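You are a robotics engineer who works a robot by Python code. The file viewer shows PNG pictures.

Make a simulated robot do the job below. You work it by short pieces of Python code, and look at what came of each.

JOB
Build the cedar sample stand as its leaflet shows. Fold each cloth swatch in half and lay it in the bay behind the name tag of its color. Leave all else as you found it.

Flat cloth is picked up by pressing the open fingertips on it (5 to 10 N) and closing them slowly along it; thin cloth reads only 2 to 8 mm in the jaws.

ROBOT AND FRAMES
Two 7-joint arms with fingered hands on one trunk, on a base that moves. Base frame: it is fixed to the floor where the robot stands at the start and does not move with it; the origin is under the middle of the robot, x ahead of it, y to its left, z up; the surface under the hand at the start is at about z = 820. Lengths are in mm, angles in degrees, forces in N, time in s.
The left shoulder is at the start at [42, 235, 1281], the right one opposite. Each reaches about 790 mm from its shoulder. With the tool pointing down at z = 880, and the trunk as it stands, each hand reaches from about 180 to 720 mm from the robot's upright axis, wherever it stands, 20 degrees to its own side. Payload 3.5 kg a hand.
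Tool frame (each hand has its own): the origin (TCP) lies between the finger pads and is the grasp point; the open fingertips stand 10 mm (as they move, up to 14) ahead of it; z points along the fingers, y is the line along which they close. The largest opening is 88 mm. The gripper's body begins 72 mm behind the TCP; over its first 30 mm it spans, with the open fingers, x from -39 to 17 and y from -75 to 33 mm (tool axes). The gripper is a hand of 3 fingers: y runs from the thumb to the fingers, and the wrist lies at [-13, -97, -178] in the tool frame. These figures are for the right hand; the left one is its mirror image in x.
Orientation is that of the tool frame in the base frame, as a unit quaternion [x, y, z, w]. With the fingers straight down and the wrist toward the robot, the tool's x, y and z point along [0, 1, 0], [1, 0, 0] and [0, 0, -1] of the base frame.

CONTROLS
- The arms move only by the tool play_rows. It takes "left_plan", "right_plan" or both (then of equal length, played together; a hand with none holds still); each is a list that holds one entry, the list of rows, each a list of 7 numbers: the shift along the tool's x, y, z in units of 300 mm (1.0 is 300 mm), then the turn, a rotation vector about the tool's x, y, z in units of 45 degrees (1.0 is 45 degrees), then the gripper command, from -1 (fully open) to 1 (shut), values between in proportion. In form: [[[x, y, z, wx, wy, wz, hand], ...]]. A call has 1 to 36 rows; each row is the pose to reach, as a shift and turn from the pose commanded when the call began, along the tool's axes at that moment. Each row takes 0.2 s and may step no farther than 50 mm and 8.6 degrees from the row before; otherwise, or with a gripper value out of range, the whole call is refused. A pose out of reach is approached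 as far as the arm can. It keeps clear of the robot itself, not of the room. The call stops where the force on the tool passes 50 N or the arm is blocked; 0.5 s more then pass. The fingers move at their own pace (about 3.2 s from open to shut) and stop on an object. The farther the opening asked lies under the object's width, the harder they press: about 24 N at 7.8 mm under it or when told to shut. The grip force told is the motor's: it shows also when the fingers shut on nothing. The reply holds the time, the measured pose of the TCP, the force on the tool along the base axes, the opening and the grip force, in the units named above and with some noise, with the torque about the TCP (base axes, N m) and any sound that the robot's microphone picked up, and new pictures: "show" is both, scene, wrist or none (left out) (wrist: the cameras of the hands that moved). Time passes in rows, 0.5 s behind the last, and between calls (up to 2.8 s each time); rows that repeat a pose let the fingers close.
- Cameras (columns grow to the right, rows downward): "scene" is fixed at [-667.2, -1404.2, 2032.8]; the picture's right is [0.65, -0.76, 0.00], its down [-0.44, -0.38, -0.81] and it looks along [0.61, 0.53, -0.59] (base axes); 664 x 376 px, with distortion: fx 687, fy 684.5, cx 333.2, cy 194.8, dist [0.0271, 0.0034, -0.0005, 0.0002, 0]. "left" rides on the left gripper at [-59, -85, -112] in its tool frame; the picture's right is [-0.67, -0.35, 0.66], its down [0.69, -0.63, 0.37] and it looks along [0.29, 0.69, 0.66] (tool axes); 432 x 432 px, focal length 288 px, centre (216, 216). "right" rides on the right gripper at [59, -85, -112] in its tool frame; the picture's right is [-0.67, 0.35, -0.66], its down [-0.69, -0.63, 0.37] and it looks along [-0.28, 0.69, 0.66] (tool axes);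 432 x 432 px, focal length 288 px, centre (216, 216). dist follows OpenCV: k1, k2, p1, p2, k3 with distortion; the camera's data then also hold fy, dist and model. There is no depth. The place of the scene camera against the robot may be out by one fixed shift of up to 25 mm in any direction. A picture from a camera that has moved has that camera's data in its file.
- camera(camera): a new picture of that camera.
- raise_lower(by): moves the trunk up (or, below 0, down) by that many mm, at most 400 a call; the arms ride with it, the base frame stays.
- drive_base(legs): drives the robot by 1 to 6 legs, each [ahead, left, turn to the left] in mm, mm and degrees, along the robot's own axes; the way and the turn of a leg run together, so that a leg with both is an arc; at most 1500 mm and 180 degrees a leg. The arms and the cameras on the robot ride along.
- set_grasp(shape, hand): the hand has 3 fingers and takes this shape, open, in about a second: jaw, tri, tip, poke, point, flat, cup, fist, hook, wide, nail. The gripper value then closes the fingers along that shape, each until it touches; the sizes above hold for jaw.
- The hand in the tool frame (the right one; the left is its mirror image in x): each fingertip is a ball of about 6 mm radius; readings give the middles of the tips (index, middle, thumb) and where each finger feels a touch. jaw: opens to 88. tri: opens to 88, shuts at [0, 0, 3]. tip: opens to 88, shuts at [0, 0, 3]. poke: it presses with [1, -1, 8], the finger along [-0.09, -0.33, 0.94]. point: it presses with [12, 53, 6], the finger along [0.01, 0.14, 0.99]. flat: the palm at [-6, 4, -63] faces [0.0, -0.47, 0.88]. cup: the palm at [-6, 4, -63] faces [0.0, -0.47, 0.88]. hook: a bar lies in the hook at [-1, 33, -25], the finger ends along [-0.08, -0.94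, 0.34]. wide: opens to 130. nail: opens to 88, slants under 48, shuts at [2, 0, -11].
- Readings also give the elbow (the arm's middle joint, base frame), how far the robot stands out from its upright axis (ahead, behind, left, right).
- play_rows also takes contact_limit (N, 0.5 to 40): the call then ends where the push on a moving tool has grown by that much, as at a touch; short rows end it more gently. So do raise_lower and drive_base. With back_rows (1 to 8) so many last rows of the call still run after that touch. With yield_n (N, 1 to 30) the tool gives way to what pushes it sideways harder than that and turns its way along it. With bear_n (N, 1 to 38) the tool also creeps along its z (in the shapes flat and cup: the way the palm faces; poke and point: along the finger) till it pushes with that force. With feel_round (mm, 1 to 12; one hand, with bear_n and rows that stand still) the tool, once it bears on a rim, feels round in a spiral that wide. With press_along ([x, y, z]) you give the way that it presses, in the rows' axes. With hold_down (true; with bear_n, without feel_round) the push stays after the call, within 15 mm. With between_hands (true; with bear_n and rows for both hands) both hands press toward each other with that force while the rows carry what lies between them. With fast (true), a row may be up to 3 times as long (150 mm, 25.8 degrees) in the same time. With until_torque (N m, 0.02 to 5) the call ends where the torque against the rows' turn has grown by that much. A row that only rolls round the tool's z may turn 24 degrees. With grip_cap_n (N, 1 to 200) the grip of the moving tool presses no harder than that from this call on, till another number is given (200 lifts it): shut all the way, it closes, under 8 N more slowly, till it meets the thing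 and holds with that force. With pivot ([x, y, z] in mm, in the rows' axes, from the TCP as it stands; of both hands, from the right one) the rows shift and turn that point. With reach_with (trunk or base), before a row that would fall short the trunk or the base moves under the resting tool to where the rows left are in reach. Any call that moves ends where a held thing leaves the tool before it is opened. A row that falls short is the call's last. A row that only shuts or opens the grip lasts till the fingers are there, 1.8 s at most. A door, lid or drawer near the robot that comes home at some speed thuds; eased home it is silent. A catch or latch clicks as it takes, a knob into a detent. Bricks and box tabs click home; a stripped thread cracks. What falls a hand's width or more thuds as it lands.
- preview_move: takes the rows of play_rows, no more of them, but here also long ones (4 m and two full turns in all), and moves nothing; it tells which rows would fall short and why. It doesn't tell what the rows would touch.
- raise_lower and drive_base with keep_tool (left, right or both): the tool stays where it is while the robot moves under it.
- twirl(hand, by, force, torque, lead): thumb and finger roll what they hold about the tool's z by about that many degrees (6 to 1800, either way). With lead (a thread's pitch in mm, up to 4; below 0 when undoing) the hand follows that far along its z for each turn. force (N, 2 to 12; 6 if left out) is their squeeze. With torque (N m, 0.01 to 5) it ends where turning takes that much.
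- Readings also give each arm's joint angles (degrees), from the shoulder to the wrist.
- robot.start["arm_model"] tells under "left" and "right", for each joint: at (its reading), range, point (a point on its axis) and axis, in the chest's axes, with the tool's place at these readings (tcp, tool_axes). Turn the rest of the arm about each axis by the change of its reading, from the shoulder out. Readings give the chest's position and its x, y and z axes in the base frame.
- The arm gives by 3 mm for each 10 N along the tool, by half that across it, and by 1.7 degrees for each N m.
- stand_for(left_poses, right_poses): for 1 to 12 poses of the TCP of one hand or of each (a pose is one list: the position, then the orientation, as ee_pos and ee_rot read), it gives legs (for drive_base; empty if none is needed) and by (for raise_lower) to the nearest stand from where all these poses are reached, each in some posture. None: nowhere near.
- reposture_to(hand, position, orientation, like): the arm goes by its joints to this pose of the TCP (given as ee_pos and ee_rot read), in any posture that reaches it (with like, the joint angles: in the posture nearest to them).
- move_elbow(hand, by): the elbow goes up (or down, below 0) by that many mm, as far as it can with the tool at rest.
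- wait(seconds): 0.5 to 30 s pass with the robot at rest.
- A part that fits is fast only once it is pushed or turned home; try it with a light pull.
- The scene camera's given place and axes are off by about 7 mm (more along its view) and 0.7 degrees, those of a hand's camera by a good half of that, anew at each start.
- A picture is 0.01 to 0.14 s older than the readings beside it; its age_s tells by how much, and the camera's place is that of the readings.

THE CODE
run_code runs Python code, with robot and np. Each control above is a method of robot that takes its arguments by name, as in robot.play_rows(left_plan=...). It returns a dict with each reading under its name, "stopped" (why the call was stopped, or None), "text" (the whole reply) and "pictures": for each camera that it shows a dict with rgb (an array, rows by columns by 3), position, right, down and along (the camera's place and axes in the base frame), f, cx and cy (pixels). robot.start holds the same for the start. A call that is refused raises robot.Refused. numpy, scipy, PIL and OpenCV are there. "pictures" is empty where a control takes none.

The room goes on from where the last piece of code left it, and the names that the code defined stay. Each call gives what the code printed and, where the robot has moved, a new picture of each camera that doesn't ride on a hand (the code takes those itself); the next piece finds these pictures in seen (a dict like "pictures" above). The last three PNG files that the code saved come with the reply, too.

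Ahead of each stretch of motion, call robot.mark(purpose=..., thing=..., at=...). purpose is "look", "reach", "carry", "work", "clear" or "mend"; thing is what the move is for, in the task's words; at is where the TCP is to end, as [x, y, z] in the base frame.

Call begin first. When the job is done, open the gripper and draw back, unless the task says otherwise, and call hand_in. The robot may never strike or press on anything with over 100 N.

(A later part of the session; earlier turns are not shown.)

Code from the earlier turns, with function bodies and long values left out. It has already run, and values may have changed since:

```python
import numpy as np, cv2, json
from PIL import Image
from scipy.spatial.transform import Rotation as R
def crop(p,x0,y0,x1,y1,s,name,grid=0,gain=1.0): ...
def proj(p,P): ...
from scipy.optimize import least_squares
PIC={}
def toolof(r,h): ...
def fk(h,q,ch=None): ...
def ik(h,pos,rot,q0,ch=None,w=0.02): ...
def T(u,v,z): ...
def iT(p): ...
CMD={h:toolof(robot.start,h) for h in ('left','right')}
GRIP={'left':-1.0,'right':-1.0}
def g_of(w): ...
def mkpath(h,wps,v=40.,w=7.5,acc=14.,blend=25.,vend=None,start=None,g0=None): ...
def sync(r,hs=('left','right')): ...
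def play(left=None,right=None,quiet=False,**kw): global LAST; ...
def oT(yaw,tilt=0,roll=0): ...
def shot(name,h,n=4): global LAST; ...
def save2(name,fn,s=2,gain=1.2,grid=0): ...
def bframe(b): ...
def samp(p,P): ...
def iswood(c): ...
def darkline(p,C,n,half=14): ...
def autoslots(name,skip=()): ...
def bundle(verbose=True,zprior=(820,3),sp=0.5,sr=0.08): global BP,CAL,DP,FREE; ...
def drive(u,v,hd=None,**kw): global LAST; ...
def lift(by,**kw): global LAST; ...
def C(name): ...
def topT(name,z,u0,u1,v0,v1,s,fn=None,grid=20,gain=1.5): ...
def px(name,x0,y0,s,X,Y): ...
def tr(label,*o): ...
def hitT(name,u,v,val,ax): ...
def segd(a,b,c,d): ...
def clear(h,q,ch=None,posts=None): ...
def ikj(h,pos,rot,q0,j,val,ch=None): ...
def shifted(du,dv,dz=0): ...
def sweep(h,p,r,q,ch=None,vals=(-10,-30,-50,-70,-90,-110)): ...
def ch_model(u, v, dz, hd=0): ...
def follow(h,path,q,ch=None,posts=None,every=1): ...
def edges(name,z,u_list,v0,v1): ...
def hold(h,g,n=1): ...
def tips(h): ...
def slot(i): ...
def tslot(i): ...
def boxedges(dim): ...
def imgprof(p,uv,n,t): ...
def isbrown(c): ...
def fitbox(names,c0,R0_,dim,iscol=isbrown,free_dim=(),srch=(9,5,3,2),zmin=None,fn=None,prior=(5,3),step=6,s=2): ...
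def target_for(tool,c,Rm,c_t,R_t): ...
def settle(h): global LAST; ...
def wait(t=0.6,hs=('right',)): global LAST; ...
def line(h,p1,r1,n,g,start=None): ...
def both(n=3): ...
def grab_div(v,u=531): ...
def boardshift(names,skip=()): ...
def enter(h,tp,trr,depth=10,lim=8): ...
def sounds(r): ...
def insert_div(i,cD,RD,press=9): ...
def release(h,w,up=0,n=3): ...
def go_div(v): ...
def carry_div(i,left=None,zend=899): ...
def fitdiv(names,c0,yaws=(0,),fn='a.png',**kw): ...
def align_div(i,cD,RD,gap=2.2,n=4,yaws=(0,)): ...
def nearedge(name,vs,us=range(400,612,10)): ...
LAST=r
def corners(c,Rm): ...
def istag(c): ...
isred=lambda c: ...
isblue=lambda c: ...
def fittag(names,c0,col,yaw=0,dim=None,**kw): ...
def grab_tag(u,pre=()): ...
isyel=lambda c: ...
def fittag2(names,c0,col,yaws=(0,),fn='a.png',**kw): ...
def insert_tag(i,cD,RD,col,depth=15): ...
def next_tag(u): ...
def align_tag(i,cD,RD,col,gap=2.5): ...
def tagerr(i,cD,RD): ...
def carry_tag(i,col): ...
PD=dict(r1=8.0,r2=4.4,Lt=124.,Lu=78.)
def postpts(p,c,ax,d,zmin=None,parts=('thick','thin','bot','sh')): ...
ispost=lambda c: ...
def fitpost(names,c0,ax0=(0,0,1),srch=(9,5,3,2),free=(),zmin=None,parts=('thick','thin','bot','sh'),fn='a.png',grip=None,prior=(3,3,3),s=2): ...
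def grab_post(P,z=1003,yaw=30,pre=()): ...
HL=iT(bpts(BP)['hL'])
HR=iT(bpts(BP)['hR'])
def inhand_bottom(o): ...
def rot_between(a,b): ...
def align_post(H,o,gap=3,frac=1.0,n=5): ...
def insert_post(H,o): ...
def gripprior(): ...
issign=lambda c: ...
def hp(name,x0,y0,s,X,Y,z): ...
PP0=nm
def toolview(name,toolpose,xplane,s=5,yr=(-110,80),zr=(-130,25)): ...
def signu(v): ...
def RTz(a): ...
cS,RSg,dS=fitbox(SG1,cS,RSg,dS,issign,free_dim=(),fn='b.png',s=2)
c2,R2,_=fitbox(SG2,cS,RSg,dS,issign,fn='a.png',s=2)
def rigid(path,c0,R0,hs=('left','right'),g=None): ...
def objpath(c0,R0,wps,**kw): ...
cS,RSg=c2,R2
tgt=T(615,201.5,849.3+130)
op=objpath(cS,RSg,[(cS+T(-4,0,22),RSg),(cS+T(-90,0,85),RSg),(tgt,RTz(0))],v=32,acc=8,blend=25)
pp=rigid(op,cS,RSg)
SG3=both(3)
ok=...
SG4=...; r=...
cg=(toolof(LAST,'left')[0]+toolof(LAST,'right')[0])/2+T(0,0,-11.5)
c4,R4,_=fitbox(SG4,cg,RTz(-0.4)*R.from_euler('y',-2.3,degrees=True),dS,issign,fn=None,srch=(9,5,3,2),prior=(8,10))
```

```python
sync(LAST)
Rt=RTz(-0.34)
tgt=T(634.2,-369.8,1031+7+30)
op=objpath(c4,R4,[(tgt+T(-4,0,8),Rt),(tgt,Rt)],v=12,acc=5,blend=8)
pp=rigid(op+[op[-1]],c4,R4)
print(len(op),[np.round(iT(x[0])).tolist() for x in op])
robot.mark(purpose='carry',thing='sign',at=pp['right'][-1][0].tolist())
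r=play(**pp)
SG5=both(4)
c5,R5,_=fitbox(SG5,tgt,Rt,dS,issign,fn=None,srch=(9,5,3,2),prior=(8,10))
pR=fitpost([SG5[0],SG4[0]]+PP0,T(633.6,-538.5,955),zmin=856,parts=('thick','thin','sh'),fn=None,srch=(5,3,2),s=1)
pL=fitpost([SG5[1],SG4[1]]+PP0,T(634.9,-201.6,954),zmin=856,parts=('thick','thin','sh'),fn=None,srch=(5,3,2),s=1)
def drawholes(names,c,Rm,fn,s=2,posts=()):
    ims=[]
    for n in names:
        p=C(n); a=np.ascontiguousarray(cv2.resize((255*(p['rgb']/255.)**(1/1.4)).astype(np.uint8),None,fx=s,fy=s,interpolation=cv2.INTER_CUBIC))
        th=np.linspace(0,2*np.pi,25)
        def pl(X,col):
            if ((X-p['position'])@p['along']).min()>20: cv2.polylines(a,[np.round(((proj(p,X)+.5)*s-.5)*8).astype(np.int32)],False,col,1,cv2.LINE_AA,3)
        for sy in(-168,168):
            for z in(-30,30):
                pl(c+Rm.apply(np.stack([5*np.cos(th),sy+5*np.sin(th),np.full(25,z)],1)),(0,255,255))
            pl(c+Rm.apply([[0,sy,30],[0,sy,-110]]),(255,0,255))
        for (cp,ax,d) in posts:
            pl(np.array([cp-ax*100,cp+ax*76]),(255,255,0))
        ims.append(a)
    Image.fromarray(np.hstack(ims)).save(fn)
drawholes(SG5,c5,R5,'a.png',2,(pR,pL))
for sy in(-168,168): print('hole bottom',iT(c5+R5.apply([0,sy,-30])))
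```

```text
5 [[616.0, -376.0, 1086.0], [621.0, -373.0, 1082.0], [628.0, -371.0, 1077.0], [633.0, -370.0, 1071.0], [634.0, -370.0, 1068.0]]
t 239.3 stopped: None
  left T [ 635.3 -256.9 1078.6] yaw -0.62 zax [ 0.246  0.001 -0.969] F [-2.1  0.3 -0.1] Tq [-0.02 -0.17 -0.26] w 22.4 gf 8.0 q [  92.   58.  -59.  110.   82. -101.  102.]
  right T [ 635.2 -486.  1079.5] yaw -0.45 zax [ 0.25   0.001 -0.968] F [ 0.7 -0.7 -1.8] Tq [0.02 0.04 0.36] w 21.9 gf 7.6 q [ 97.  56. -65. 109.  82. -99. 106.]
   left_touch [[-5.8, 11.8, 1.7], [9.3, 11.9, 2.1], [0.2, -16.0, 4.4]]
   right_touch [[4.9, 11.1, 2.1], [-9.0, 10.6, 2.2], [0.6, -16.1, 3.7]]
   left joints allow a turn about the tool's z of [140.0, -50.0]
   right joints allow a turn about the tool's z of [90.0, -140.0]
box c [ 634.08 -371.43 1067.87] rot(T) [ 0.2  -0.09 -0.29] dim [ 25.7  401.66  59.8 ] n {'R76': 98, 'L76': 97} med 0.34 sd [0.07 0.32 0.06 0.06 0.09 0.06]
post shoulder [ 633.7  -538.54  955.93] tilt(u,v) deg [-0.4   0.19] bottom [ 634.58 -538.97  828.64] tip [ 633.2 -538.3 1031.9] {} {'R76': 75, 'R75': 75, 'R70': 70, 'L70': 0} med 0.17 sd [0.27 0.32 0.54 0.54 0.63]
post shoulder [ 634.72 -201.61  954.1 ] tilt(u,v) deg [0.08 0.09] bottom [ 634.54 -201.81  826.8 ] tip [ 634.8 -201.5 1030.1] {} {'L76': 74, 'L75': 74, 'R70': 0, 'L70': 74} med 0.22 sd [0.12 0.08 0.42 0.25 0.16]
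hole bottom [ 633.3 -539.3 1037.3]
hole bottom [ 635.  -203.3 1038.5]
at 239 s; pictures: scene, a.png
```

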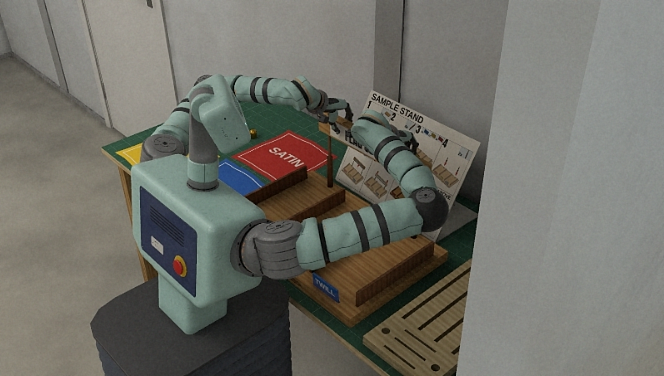

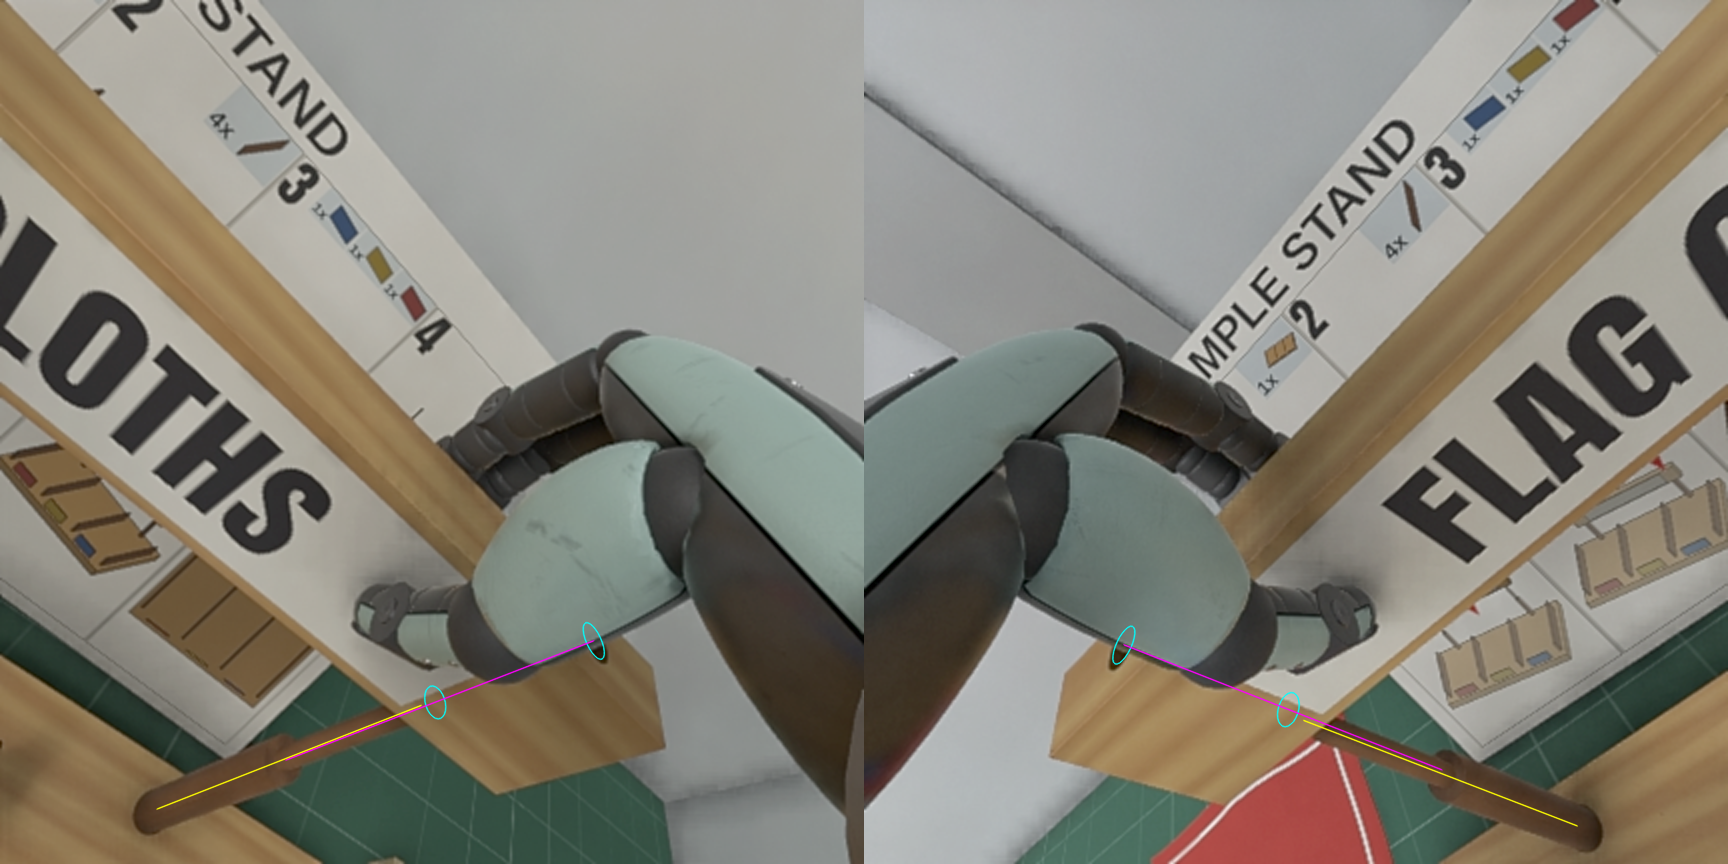

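```python
Rt=RTz(-0.27)
tgt=T(634.0,-370.0,1067.0)
op=[(tgt,Rt,1)]+[(tgt-[0,0,5*(i+1)],Rt,1) for i in range(5)]
pp=rigid(op,c5,R5)
robot.mark(purpose='work',thing='sign',at=(pp['right'][0][0]-[0,0,83]).tolist())
r=play(**pp,contact_limit=6)
SG6=both(3)
c6,R6,_=fitbox(SG6,op[-1][0],Rt,dS,issign,fn=None,srch=(9,5,3,2),prior=(8,10))
drawholes(SG6,c6,R6,'a.png',2,(pR,pL))
```

```text
t 241.6 stopped: None
  left T [ 635.4 -256.3 1052.6] yaw -0.63 zax [ 0.244  0.003 -0.97 ] F [-0.6  3.7 -0.4] Tq [-0.17 -0.14 -0.39] w 22.4 gf 7.5 q [ 89.  58. -60. 112.  78. -99. 103.]
  right T [ 635.9 -484.6 1054.7] yaw -0.45 zax [ 0.25   0.001 -0.968] F [-0.9 -2.7 -0.6] Tq [ 0.06 -0.11  0.05] w 22.4 gf 8.1 q [ 94.  55. -66. 110.  78. -98. 107.]
   left_touch [[-5.2, 11.7, 1.9], [8.3, 12.3, 1.9], [0.1, -15.5, 3.7]]
   right_touch [[4.2, 10.5, 1.6], [-9.0, 10.6, 1.5], [-0.1, -15.5, 3.0]]
   left joints allow a turn about the tool's z of [150.0, -50.0]
   right joints allow a turn about the tool's z of [50.0, -150.0]
box c [ 634.44 -369.81 1042.57] rot(T) [-0.18 -0.38 -0.27] dim [ 25.7  401.66  59.8 ] n {'R77': 97, 'L77': 97} med 0.35 sd [0.07 0.32 0.06 0.06 0.1  0.06]
at 242 s; pictures: scene, a.png
```

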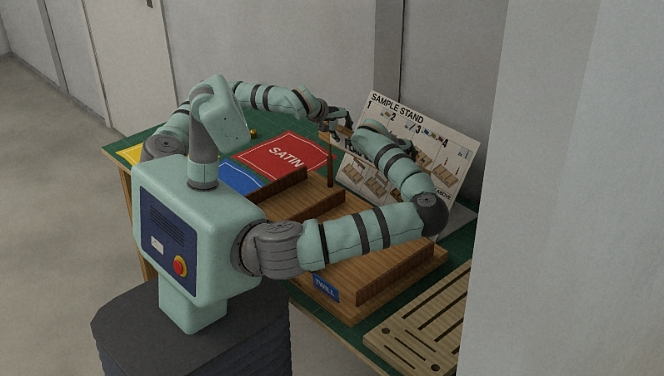

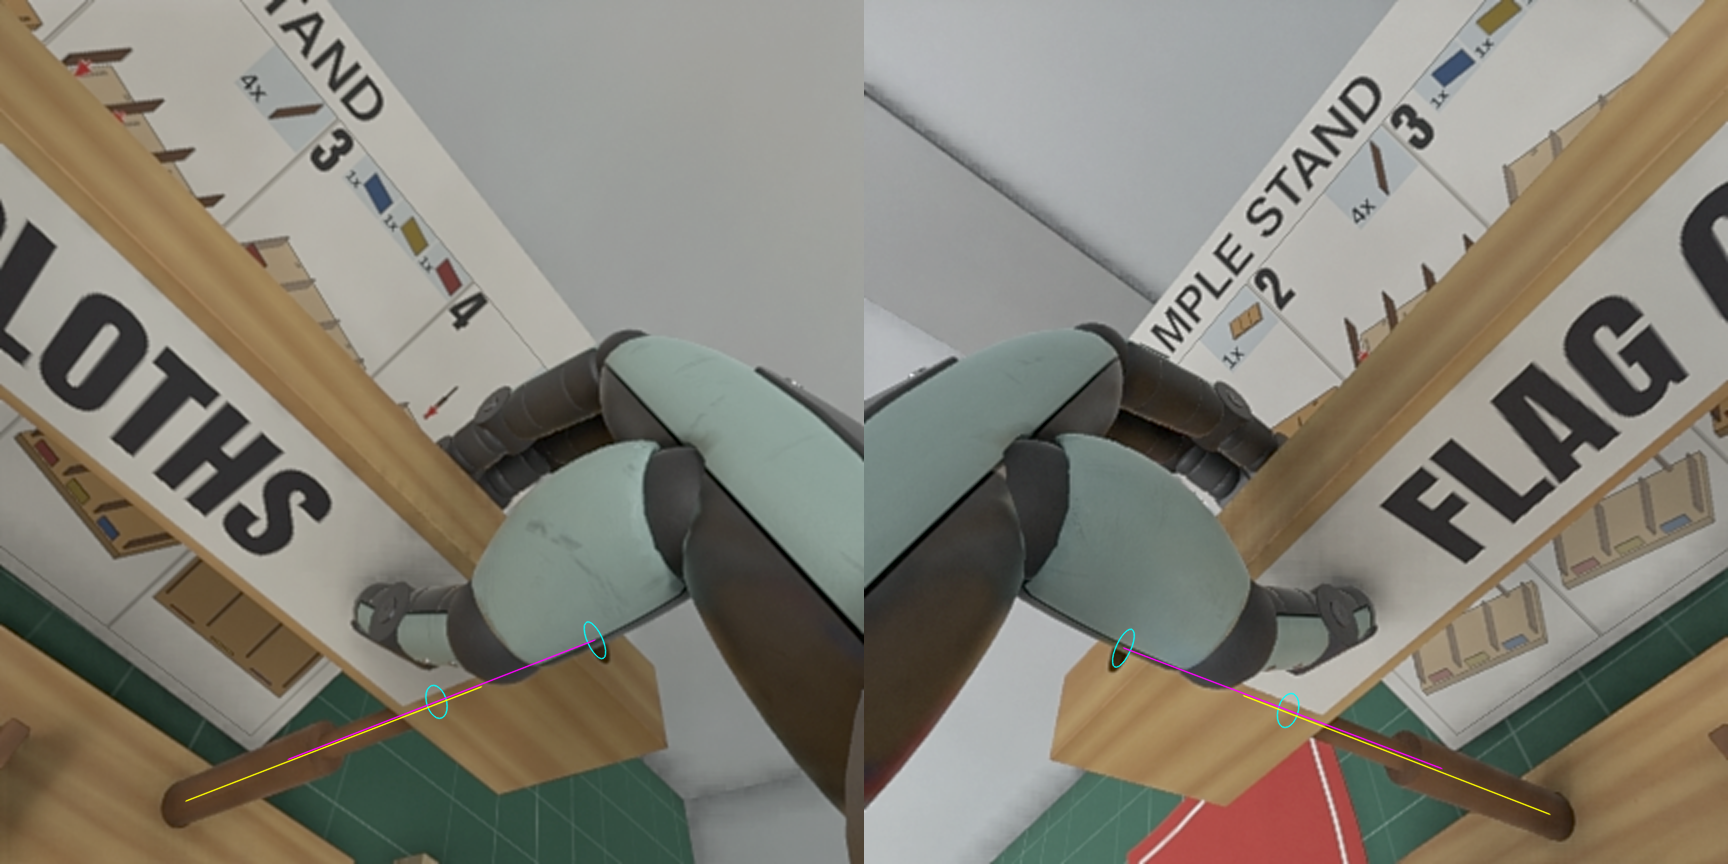

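```python
pp={h:[(CMD[h][0]-[0,0,d],CMD[h][1],1) for d in list(np.arange(5,56,5))+[57.5,60,62]] for h in ('left','right')}
r=play(**pp,contact_limit=7)
SG7=both(3)
c7,R7,_=fitbox(SG7,c6+(toolof(r,'right')[0]-PIC[SG6[0]]['tool'][0]),Rt,dS,issign,fn=None,srch=(9,5,3,2),prior=(8,10))
drawholes(SG7,c7,R7,'a.png',2,())
```

```text
t 244.7 stopped: None
  left T [ 634.  -255.9  993.7] yaw -0.63 zax [ 0.249  0.002 -0.969] F [-1.2  2.9  5.3] Tq [-0.04 -0.02 -0.41] w 22.4 gf 8.3 q [ 82.  56. -62. 113.  68. -95. 105.]
  right T [ 634.8 -484.4  995. ] yaw -0.44 zax [ 0.251 -0.001 -0.968] F [-1.2 -3.8  3.9] Tq [ 0.13 -0.01  0.23] w 23.0 gf 7.5 q [ 87.  53. -68. 111.  68. -94. 109.]
   left_touch [[-4.8, 12.6, 3.0], [8.9, 13.1, 2.2], [-0.5, -13.9, 2.6]]
   right_touch [[5.0, 11.0, 1.5], [-10.8, 11.8, 2.2], [-0.4, -16.3, 3.2]]
   left joints allow a turn about the tool's z of [170.0, -50.0]
   right joints allow a turn about the tool's z of [50.0, -180.0]
box c [ 633.76 -370.32  984.9 ] rot(T) [ 0.16 -0.62 -0.2 ] dim [ 25.7  401.66  59.8 ] n {'R78': 95, 'L78': 93} med 0.27 sd [0.08 0.31 0.06 0.06 0.08 0.06]
at 245 s; pictures: scene, a.png
```

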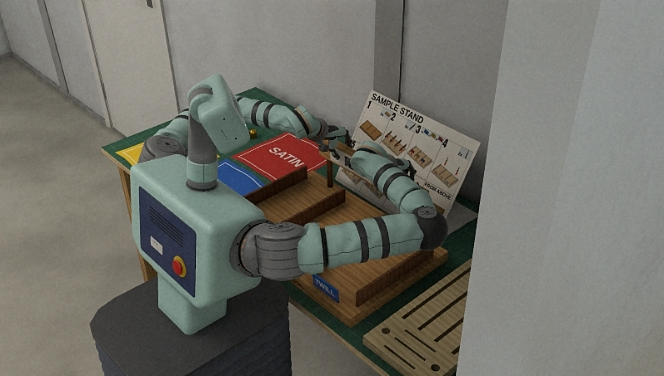

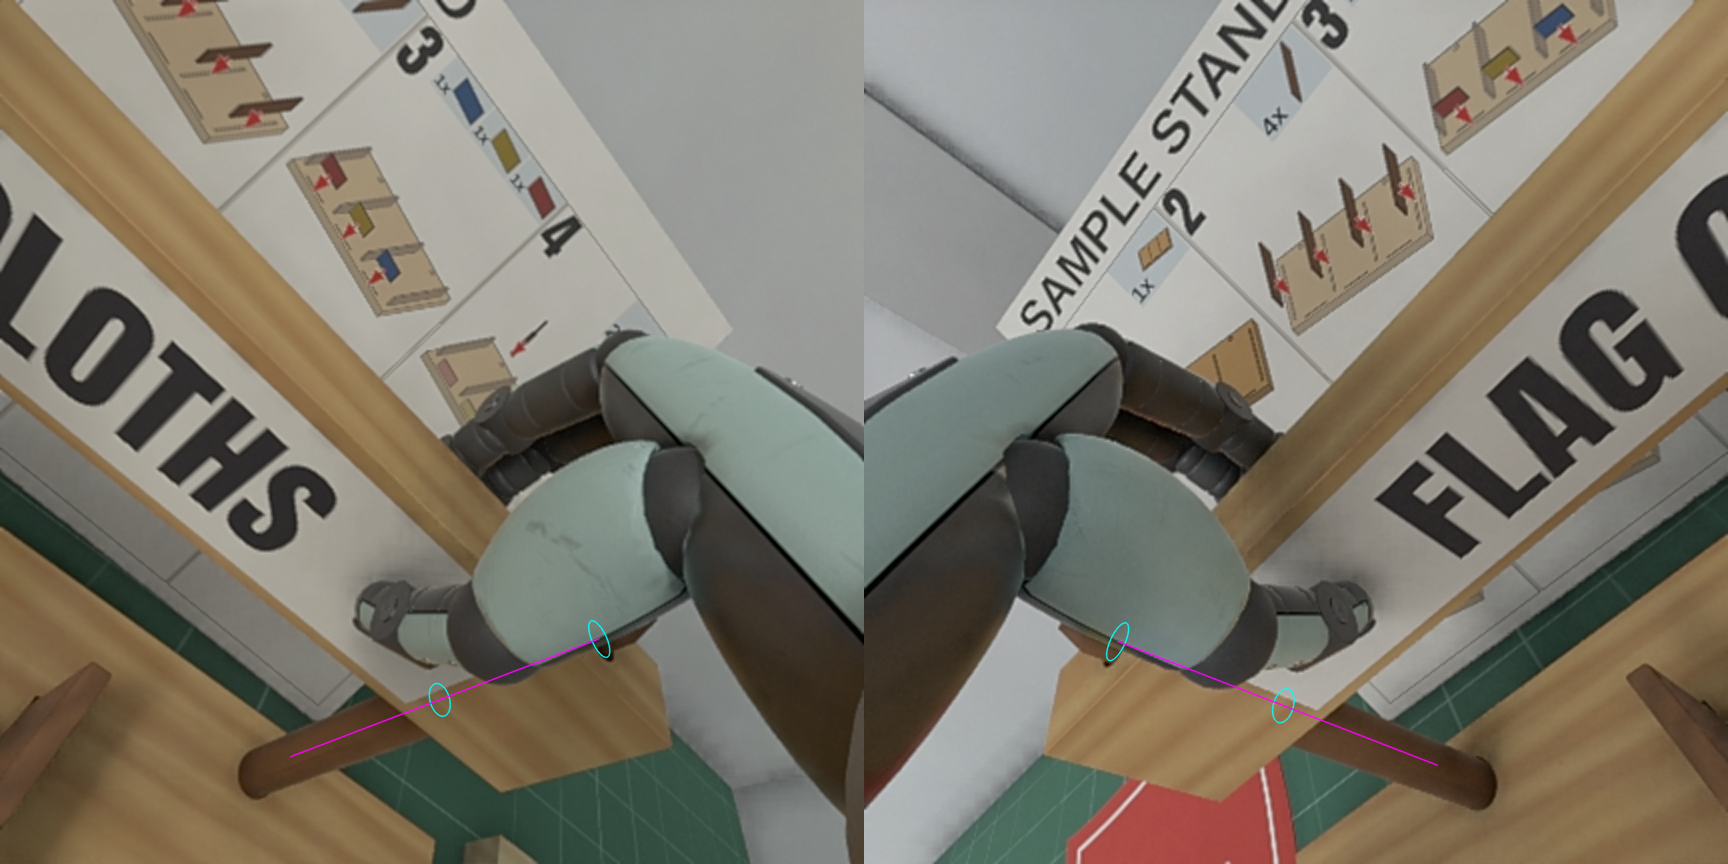

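```python
ims=[]
for n,(x0,y0) in (('L71',(220,355)),('L71',(372,215)),('L74',(236,345)),('L74',(372,215))):
    crop(PIC[n],x0,y0,x0+60,y0+70,8,'t.png',10,1.6); ims.append(np.array(Image.open('t.png')))
Image.fromarray(np.hstack(ims)).save('a.png')
crop(PIC['R75'],60,50,220,210,5,'b.png')
crop(PIC['L70'],330,90,432,290,5,'c.png')
```

```text
at 245 s; pictures: a.png, b.png, c.png
```

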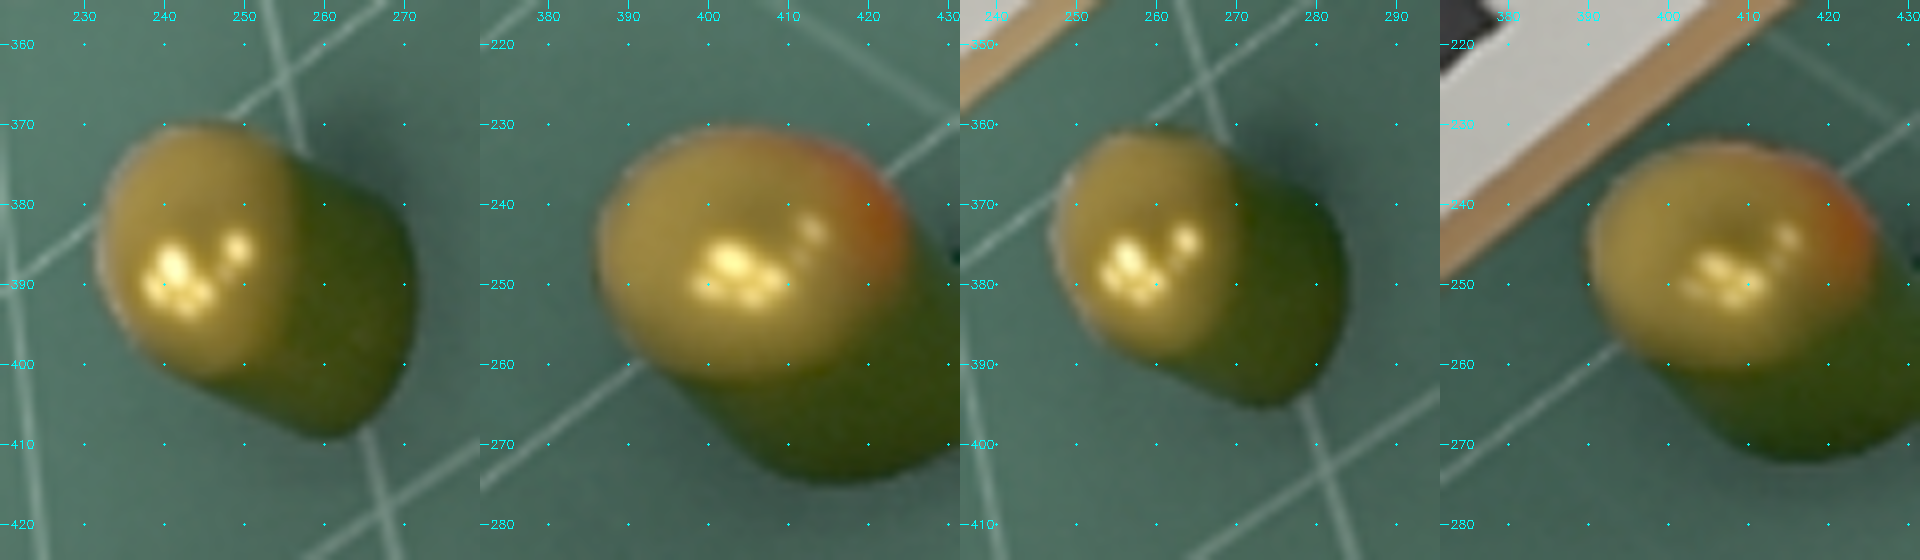

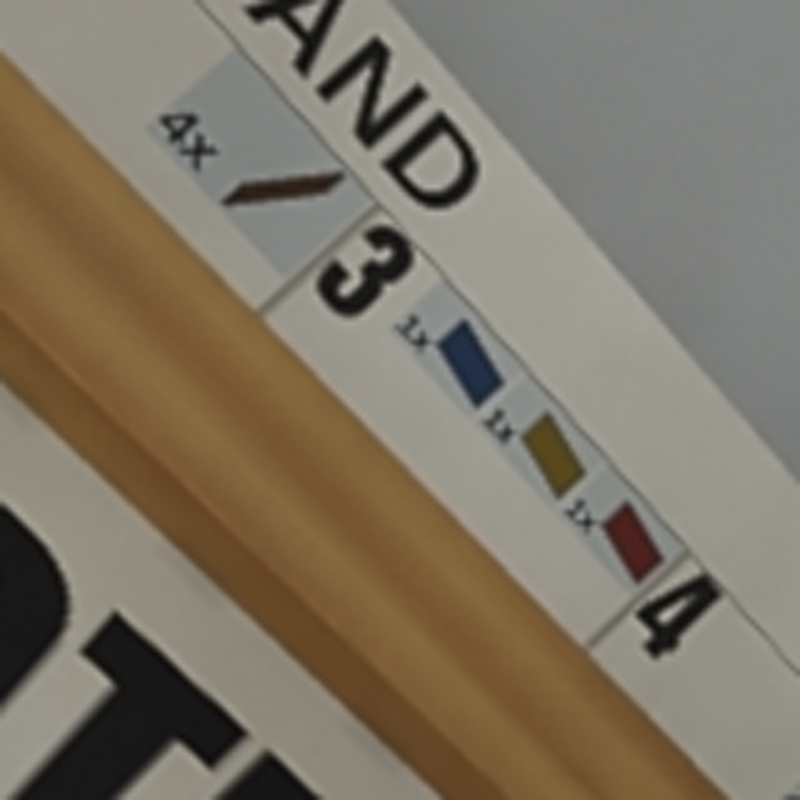

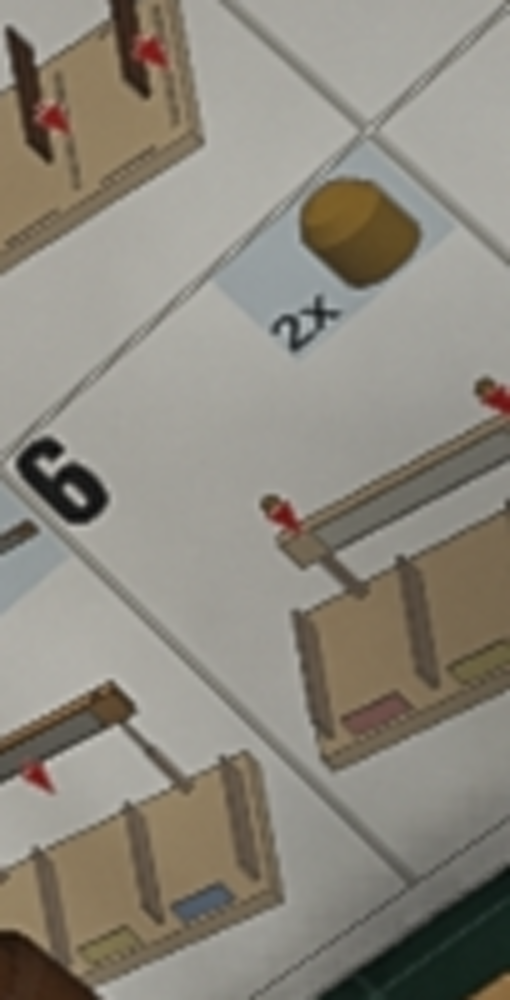

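```python
from scipy.spatial import ConvexHull
CD=dict(r=11.,h=19.,hd=7.)
def cappts(c,ax,d):
    e1=np.cross(ax,[1,0,0.]); e1/=np.linalg.norm(e1); e2=np.cross(ax,e1); th=np.linspace(0,2*np.pi,72,endpoint=False)
    ring=np.cos(th)[:,None]*e1+np.sin(th)[:,None]*e2; P=[c+ring*d['r']]
    for a in np.radians(np.linspace(0,88,12)): P.append(c+ax*(d['h']+d['hd']*np.sin(a))+ring*d['r']*np.cos(a))
    return np.vstack(P)
def caphull(p,c,ax,d):
    uv=proj(p,cappts(c,ax,d)); return uv,ConvexHull(uv)
def fitcap(names,c0,ax0=(0,0,1),free=(),fixz=True,freeax=False,srch=(10,6,3,2),fn='a.png',prior=(10,10,10),d0=None,s=6,thr=0.55,grip=None):
    c=np.array(c0,float); ax=np.array(ax0,float); d=dict(d0 or CD); cams={n:C(n) for n in names}
    for sr in srch:
        M={}
        for n,p in cams.items():
            uv,H=caphull(p,c,ax,d); V=uv[H.vertices]; V=np.vstack([V,V[:1]]); L=np.r_[0,np.cumsum(np.linalg.norm(np.diff(V,axis=0),axis=1))]; l=[]
            for t_ in np.linspace(0,L[-1],70,endpoint=False):
                i=np.searchsorted(L,t_,'right')-1; e=(V[i+1]-V[i])/(L[i+1]-L[i]); q=V[i]+e*(t_-L[i]); nn=np.array([e[1],-e[0]])
                t=np.arange(-sr-2,sr+2.01,.25); pr=imgprof(p,q,nn,t)
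                if pr is None: continue
                g=np.linalg.norm(np.gradient(pr,axis=0),axis=1); ra=(pr[:,2]+3)/(np.maximum(pr[:,0],pr[:,1])+3); best=None
                for k in range(8,len(t)-8):
                    if g[k]>=g[k-1] and g[k]>g[k+1] and g[k]>0.5 and ra[k-8]<thr and ra[k+7]>ra[k-8]+.08:
                        sc=g[k]**.5*np.exp(-.5*(t[k]/sr)**2)
                        if best is None or sc>best[0]: best=(sc,k)
                if best:
                    k=best[1]; w=np.clip(g[k-5:k+6]-.5*g[k],0,None); l.append(q+nn*(w*t[k-5:k+6]).sum()/w.sum())
            M[n]=np.array(l)
        def un(x):
            a=ax+([x[3]/100,x[4]/100,0] if freeax else 0); d2=dict(d)
            for j,k in enumerate(free): d2[k]+=x[5+j]
            return c+x[:3]*[1,1,0 if fixz else 1],a/np.linalg.norm(a),d2
        def res(x):
            cc,a,d2=un(x); r=[]
            for n,l in M.items():
                if len(l)==0: continue
                E=caphull(cams[n],cc,a,d2)[1].equations; r.append((l@E[:,:2].T+E[:,2]).max(1))
            r.append((cc-c0)/np.array(prior)*.4); r.append((a-ax0)[:2]*100/15*.4); r.append(x/200)
            if grip is not None:
                G,sG,sig=grip; r.append((cc+a*sG-G)/np.array(sig)*.4)
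            return np.concatenate(r)
        so=least_squares(res,np.zeros(5+len(free)),loss='cauchy',f_scale=max(.4,sr/6),diff_step=None,x_scale=1.,jac='2-point'); c,ax,d=un(so.x)
    sd=0.4*np.sqrt(np.diag(np.linalg.pinv(so.jac.T@so.jac)))
    print('cap bottom',np.array2string(iT(c),precision=2),'tilt(u,v)',np.array2string(np.degrees(iT(ax)[:2]),precision=1),{k:round(d[k],2) for k in d},{n:len(l) for n,l in M.items()},'med',round(float(np.median(np.abs(so.fun))),2),'sd',np.array2string(sd,precision=2))
    if fn:
        ims=[]
        for n,p in cams.items():
            uv,H=caphull(p,c,ax,d); m=uv.mean(0); hw=480//s//2; x0,y0=np.clip(np.round(m-hw).astype(int),0,np.array(p['rgb'].shape[1::-1])-2*hw)
            a=np.ascontiguousarray(cv2.resize((255*(p['rgb'][y0:y0+2*hw,x0:x0+2*hw]/255.)**(1/1.6)).astype(np.uint8),None,fx=s,fy=s,interpolation=cv2.INTER_CUBIC))
            cv2.polylines(a,[np.round(((uv[H.vertices]-[x0,y0]+.5)*s-.5)*8).astype(np.int32)],True,(0,255,255),1,cv2.LINE_AA,3)
            for q in M[n]: cv2.circle(a,tuple(np.round((q-[x0,y0]+.5)*s-.5).astype(int).tolist()),1,(255,0,255),-1)
            ims.append(a)
        Image.fromarray(np.hstack(ims)).save(fn)
    return c,ax,d
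cA,_,dA=fitcap(['L71','L74'],T(658,405,819.6),free=('r','h','hd'),fn='a.png')
cB,_,dB=fitcap(['L71','L74'],T(673.4,233.3,819.6),d0=dA,fn='b.png')
```

```text
cap bottom [659.39 409.5  819.6 ] tilt(u,v) [0. 0.] {'r': np.float64(12.74), 'h': np.float64(17.63), 'hd': np.float64(15.82)} {'L71': 70, 'L74': 70} med 0.14 sd [ 0.11  0.09 80.   80.   80.    0.07  0.84  1.11]
cap bottom [673.13 234.35 819.6 ] tilt(u,v) [0. 0.] {'r': np.float64(12.74), 'h': np.float64(17.63), 'hd': np.float64(15.82)} {'L71': 53, 'L74': 54} med 0.19 sd [ 0.08  0.06 80.   80.   80.  ]
at 245 s; pictures: a.png, b.png
```

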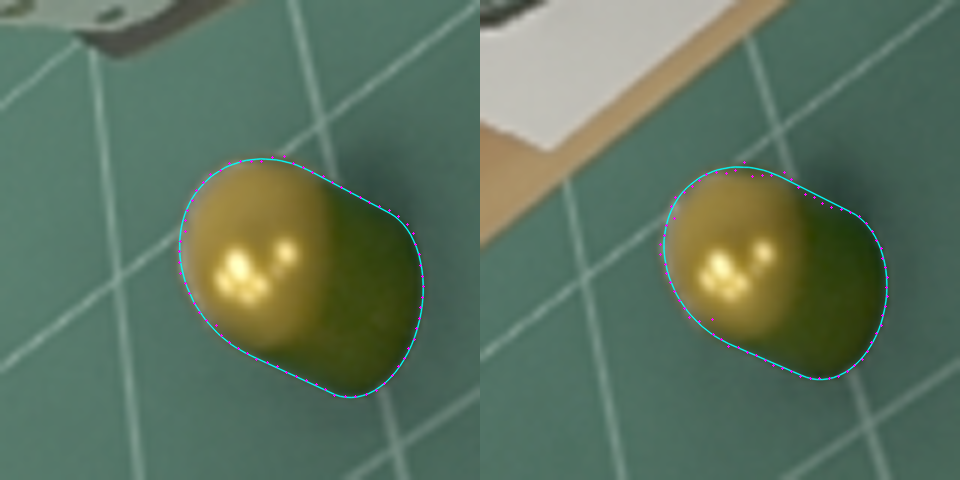

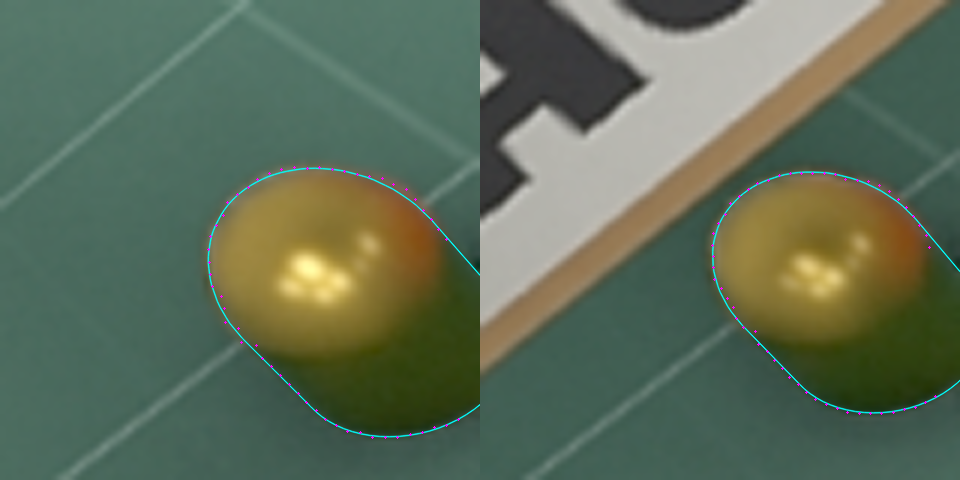

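```python
CD=dict(r=12.8,h=19.,hd=14.3)
YC={'left':-18,'right':18}
q0={h:np.array(LAST[h+'_joint angles']) for h in YC}
for h,(vv,cc) in (('right',(-538.4,cB)),('left',(-201.5,cA))):
    q=q0[h]
    for nm,p,ch in (('hover',T(650,-379+(88 if h=='left' else -88),1078),ch_model(50,-379,-130)),('grasp',cc+[0,0,16.5],ch_model(52,322,-130)),('place',T(634,vv,1060),ch_model(52,-370,-130))):
        q,e=ik(h,p,oT(YC[h],0),q,ch); print(h,nm,np.round(q),round(e,1),'elbow',np.round(iT(fk(h,q,ch)[2][3])))
g50=g_of(50)
robot.mark(purpose='clear',thing='sign',at=T(645,-467,1078).tolist())
r=play(**{h:[(CMD[h][0]+[0,0,2.5],CMD[h][1],g50)]*3 for h in YC},grip_cap_n=6)
```

```text
right hover [ 94.  49. -56.  90.  98. -94.  70.] 0.0 elbow [ 405. -735. 1173.]
right grasp [ 72.  40. -65.  82.  66. -67.  63.] 0.0 elbow [ 397.  -23. 1045.]
right place [ 88.  64. -57.  99. 100. -87.  64.] 0.0 elbow [ 365. -794. 1173.]
left hover [ 92.  47. -53.  89.  97. -97.  71.] 0.0 elbow [ 408.  -25. 1163.]
left grasp [ 69.  40. -62.  86.  64. -71.  66.] 0.0 elbow [ 391.  675. 1034.]
left place [ 86.  62. -53.  99.  99. -90.  65.] 0.0 elbow [ 369.   54. 1162.]
t 246.2 stopped: None
  left T [ 634.8 -256.5  992.9] yaw -0.62 zax [ 0.246  0.001 -0.969] F [-2.2  0.5  0.4] Tq [ 0.06 -0.17 -0.31] w 48.6 gf 0.0 q [ 82.  56. -62. 113.  68. -95. 105.]
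  right T [ 636.1 -484.5  994.6] yaw -0.45 zax [ 0.25   0.001 -0.968] F [-1.5 -1.6  0.7] Tq [-0.05 -0.04  0.12] w 48.6 gf 0.1 q [ 88.  53. -68. 111.  69. -95. 109.]
   left_mean force [-1.94, 1.02, 0.92]
   right_mean force [-0.57, -1.61, 1.36]
   left joints allow a turn about the tool's z of [170.0, -50.0]
   right joints allow a turn about the tool's z of [50.0, -170.0]
at 246 s; pictures: scene
```

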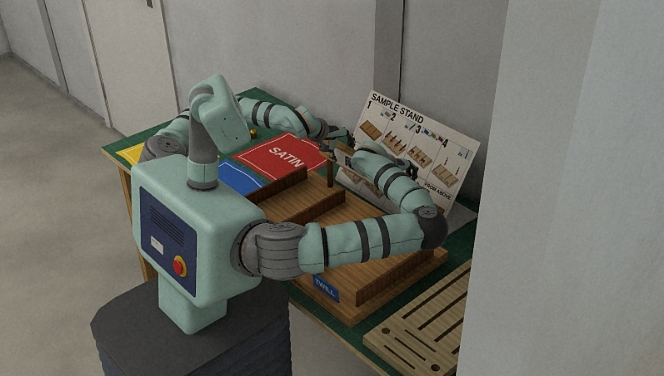

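```python
sync(LAST)
pp={}
for h,sg in (('left',1),('right',-1)):
    p0,r0=CMD[h]
    pp[h]=mkpath(h,[(p0+[0,0,38],r0,g50),(T(655,-379+sg*88,1080),oT(YC[h],0),g_of(46))],v=35,acc=12,blend=15)
    print([np.round(iT(x[0])).tolist() for x in pp[h]])
robot.mark(purpose='clear',thing='sign',at=pp['right'][-1][0].tolist())
r=play(**pp)
SG8=both(4); save2(SG8[0],'a.png'); save2(SG8[1],'b.png')
```

```text
[[635.0, -257.0, 1003.0], [635.0, -257.0, 1021.0], [638.0, -263.0, 1039.0], [644.0, -273.0, 1054.0], [649.0, -282.0, 1067.0], [653.0, -288.0, 1075.0], [655.0, -291.0, 1080.0]]
[[636.0, -484.0, 1005.0], [636.0, -484.0, 1024.0], [640.0, -481.0, 1041.0], [645.0, -476.0, 1055.0], [650.0, -472.0, 1067.0], [653.0, -469.0, 1076.0], [655.0, -467.0, 1080.0]]
t 248.6 stopped: None
  left T [ 655.6 -290.2 1079.5] yaw -17.81 zax [ 0.005 -0.003 -1.   ] F [ 0.4  1.3 -1.8] Tq [-0.06 -0.12 -0.3 ] w 47.0 gf 0.1 q [ 94.  50. -56.  90.  98. -95.  71.]
  right T [ 654.7 -466.9 1080.3] yaw 17.95 zax [-0.004  0.001 -1.   ] F [-0.2  1.1 -0.9] Tq [-0.22 -0.11 -0.1 ] w 45.9 gf 0.1 q [ 98.  50. -60.  89. 100. -92.  70.]
   left joints allow a turn about the tool's z of [90.0, -100.0]
   right joints allow a turn about the tool's z of [100.0, -90.0]
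at 249 s; pictures: scene, a.png, b.png
```

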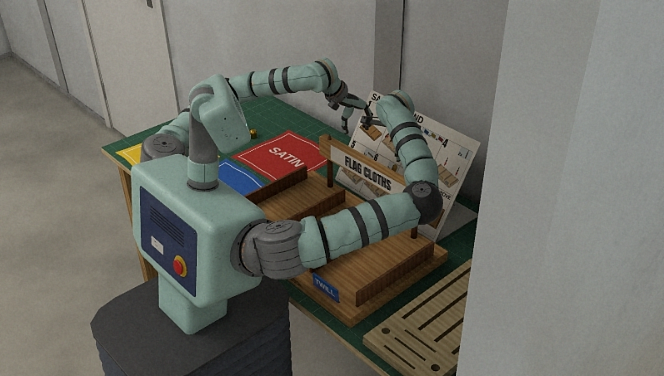

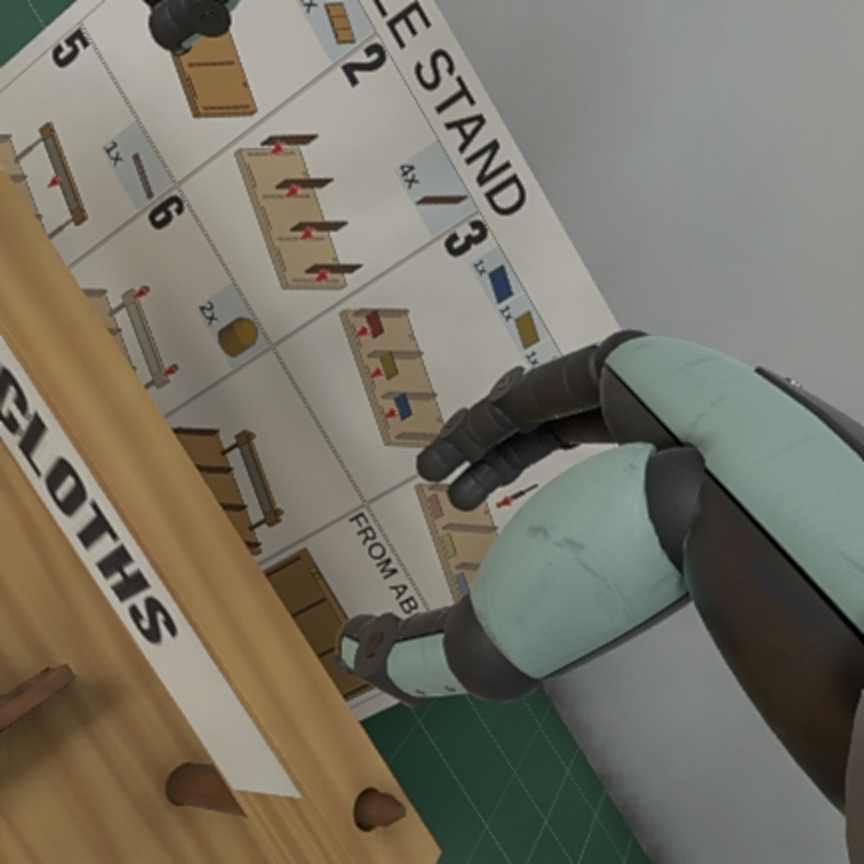

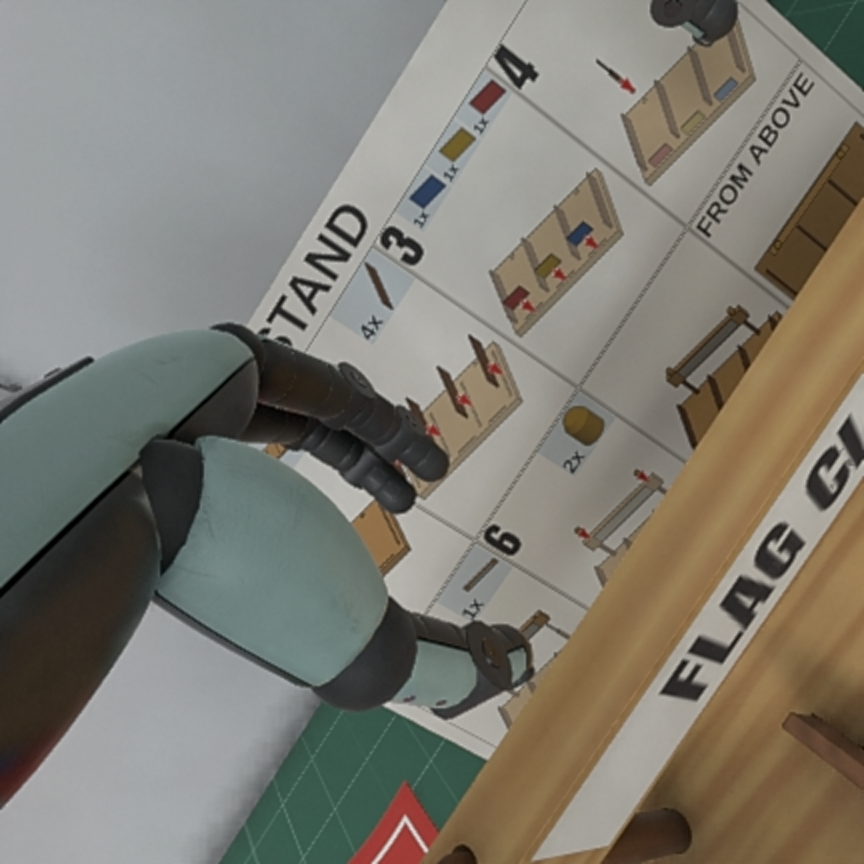

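```python
shot('S7','scene',8)
CAPG={'left':cA,'right':cB}
robot.mark(purpose='reach',thing='brass caps',at=(cB+[0,0,16.5]).tolist())
r=drive(48,322)
pp={}
for h in YC:
    pp[h]=mkpath(h,[(CAPG[h]+[0,0,58],oT(YC[h],0),g_of(46))],v=42,acc=14)
    pp[h]+=pp[h][-1:]
r=play(**pp)
CP1=both(4); save2(CP1[0],'c.png')
cB,_,_=fitcap([CP1[0],'L71','L74'],cB,free=('r','h','hd'),fn='a.png',s=4)
cA,_,_=fitcap([CP1[1],'L71','L74'],cA,free=('r','h','hd'),fn='b.png',s=4)
```

```text
t 252.5 stopped: None
  left T [ 652.6  397.1 1079.7] yaw -17.24 zax [ 0.004 -0.002 -1.   ] F [-1.2  1.3 -0.2] Tq [-0.16 -0.15 -0.19] w 47.0 gf 0.1 q [ 94.  50. -56.  90.  98. -95.  71.]
  right T [ 653.2  219.9 1079.9] yaw 18.45 zax [-0.002  0.001 -1.   ] F [-0.1 -0.7 -1.9] Tq [0.04 0.04 0.05] w 45.9 gf 0.1 q [ 98.  50. -60.  89. 100. -92.  70.]
robot T [ 44.9 305.2   0. ] -5.6 chest [  71.8  302.9 1128.7] [0.9812, -0.0982, -0.1662]
t 254.4 stopped: None
  left T [659.6 410.7 876.9] yaw -17.71 zax [ 0.004 -0.002 -1.   ] F [-0.8  1.3  0. ] Tq [-0.03 -0.16 -0.24] w 47.0 gf 0.1 q [ 72.  46. -60.  91.  71. -74.  66.]
  right T [673.  235.4 877.5] yaw 18.04 zax [-0.001 -0.009 -1.   ] F [-3.  -1.4 -0.2] Tq [ 0.03 -0.27  0.08] w 45.9 gf 0.0 q [ 78.  40. -66.  84.  72. -72.  68.]
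   left joints allow a turn about the tool's z of [90.0, -90.0]
   right joints allow a turn about the tool's z of [100.0, -80.0]
cap bottom [673.34 233.8  819.6 ] tilt(u,v) [0. 0.] {'r': np.float64(13.24), 'h': np.float64(13.71), 'hd': np.float64(20.23)} {'R80': 68, 'L71': 51, 'L74': 52} med 0.36 sd [ 0.16  0.08 80.   80.   80.    0.1   1.02  1.13]
cap bottom [659.73 409.8  819.6 ] tilt(u,v) [0. 0.] {'r': np.float64(12.83), 'h': np.float64(16.72), 'hd': np.float64(16.77)} {'L80': 70, 'L71': 70, 'L74': 70} med 0.22 sd [ 0.1   0.06 80.   80.   80.    0.05  0.69  0.96]
at 254 s; pictures: scene, c.png, a.png, b.png
```

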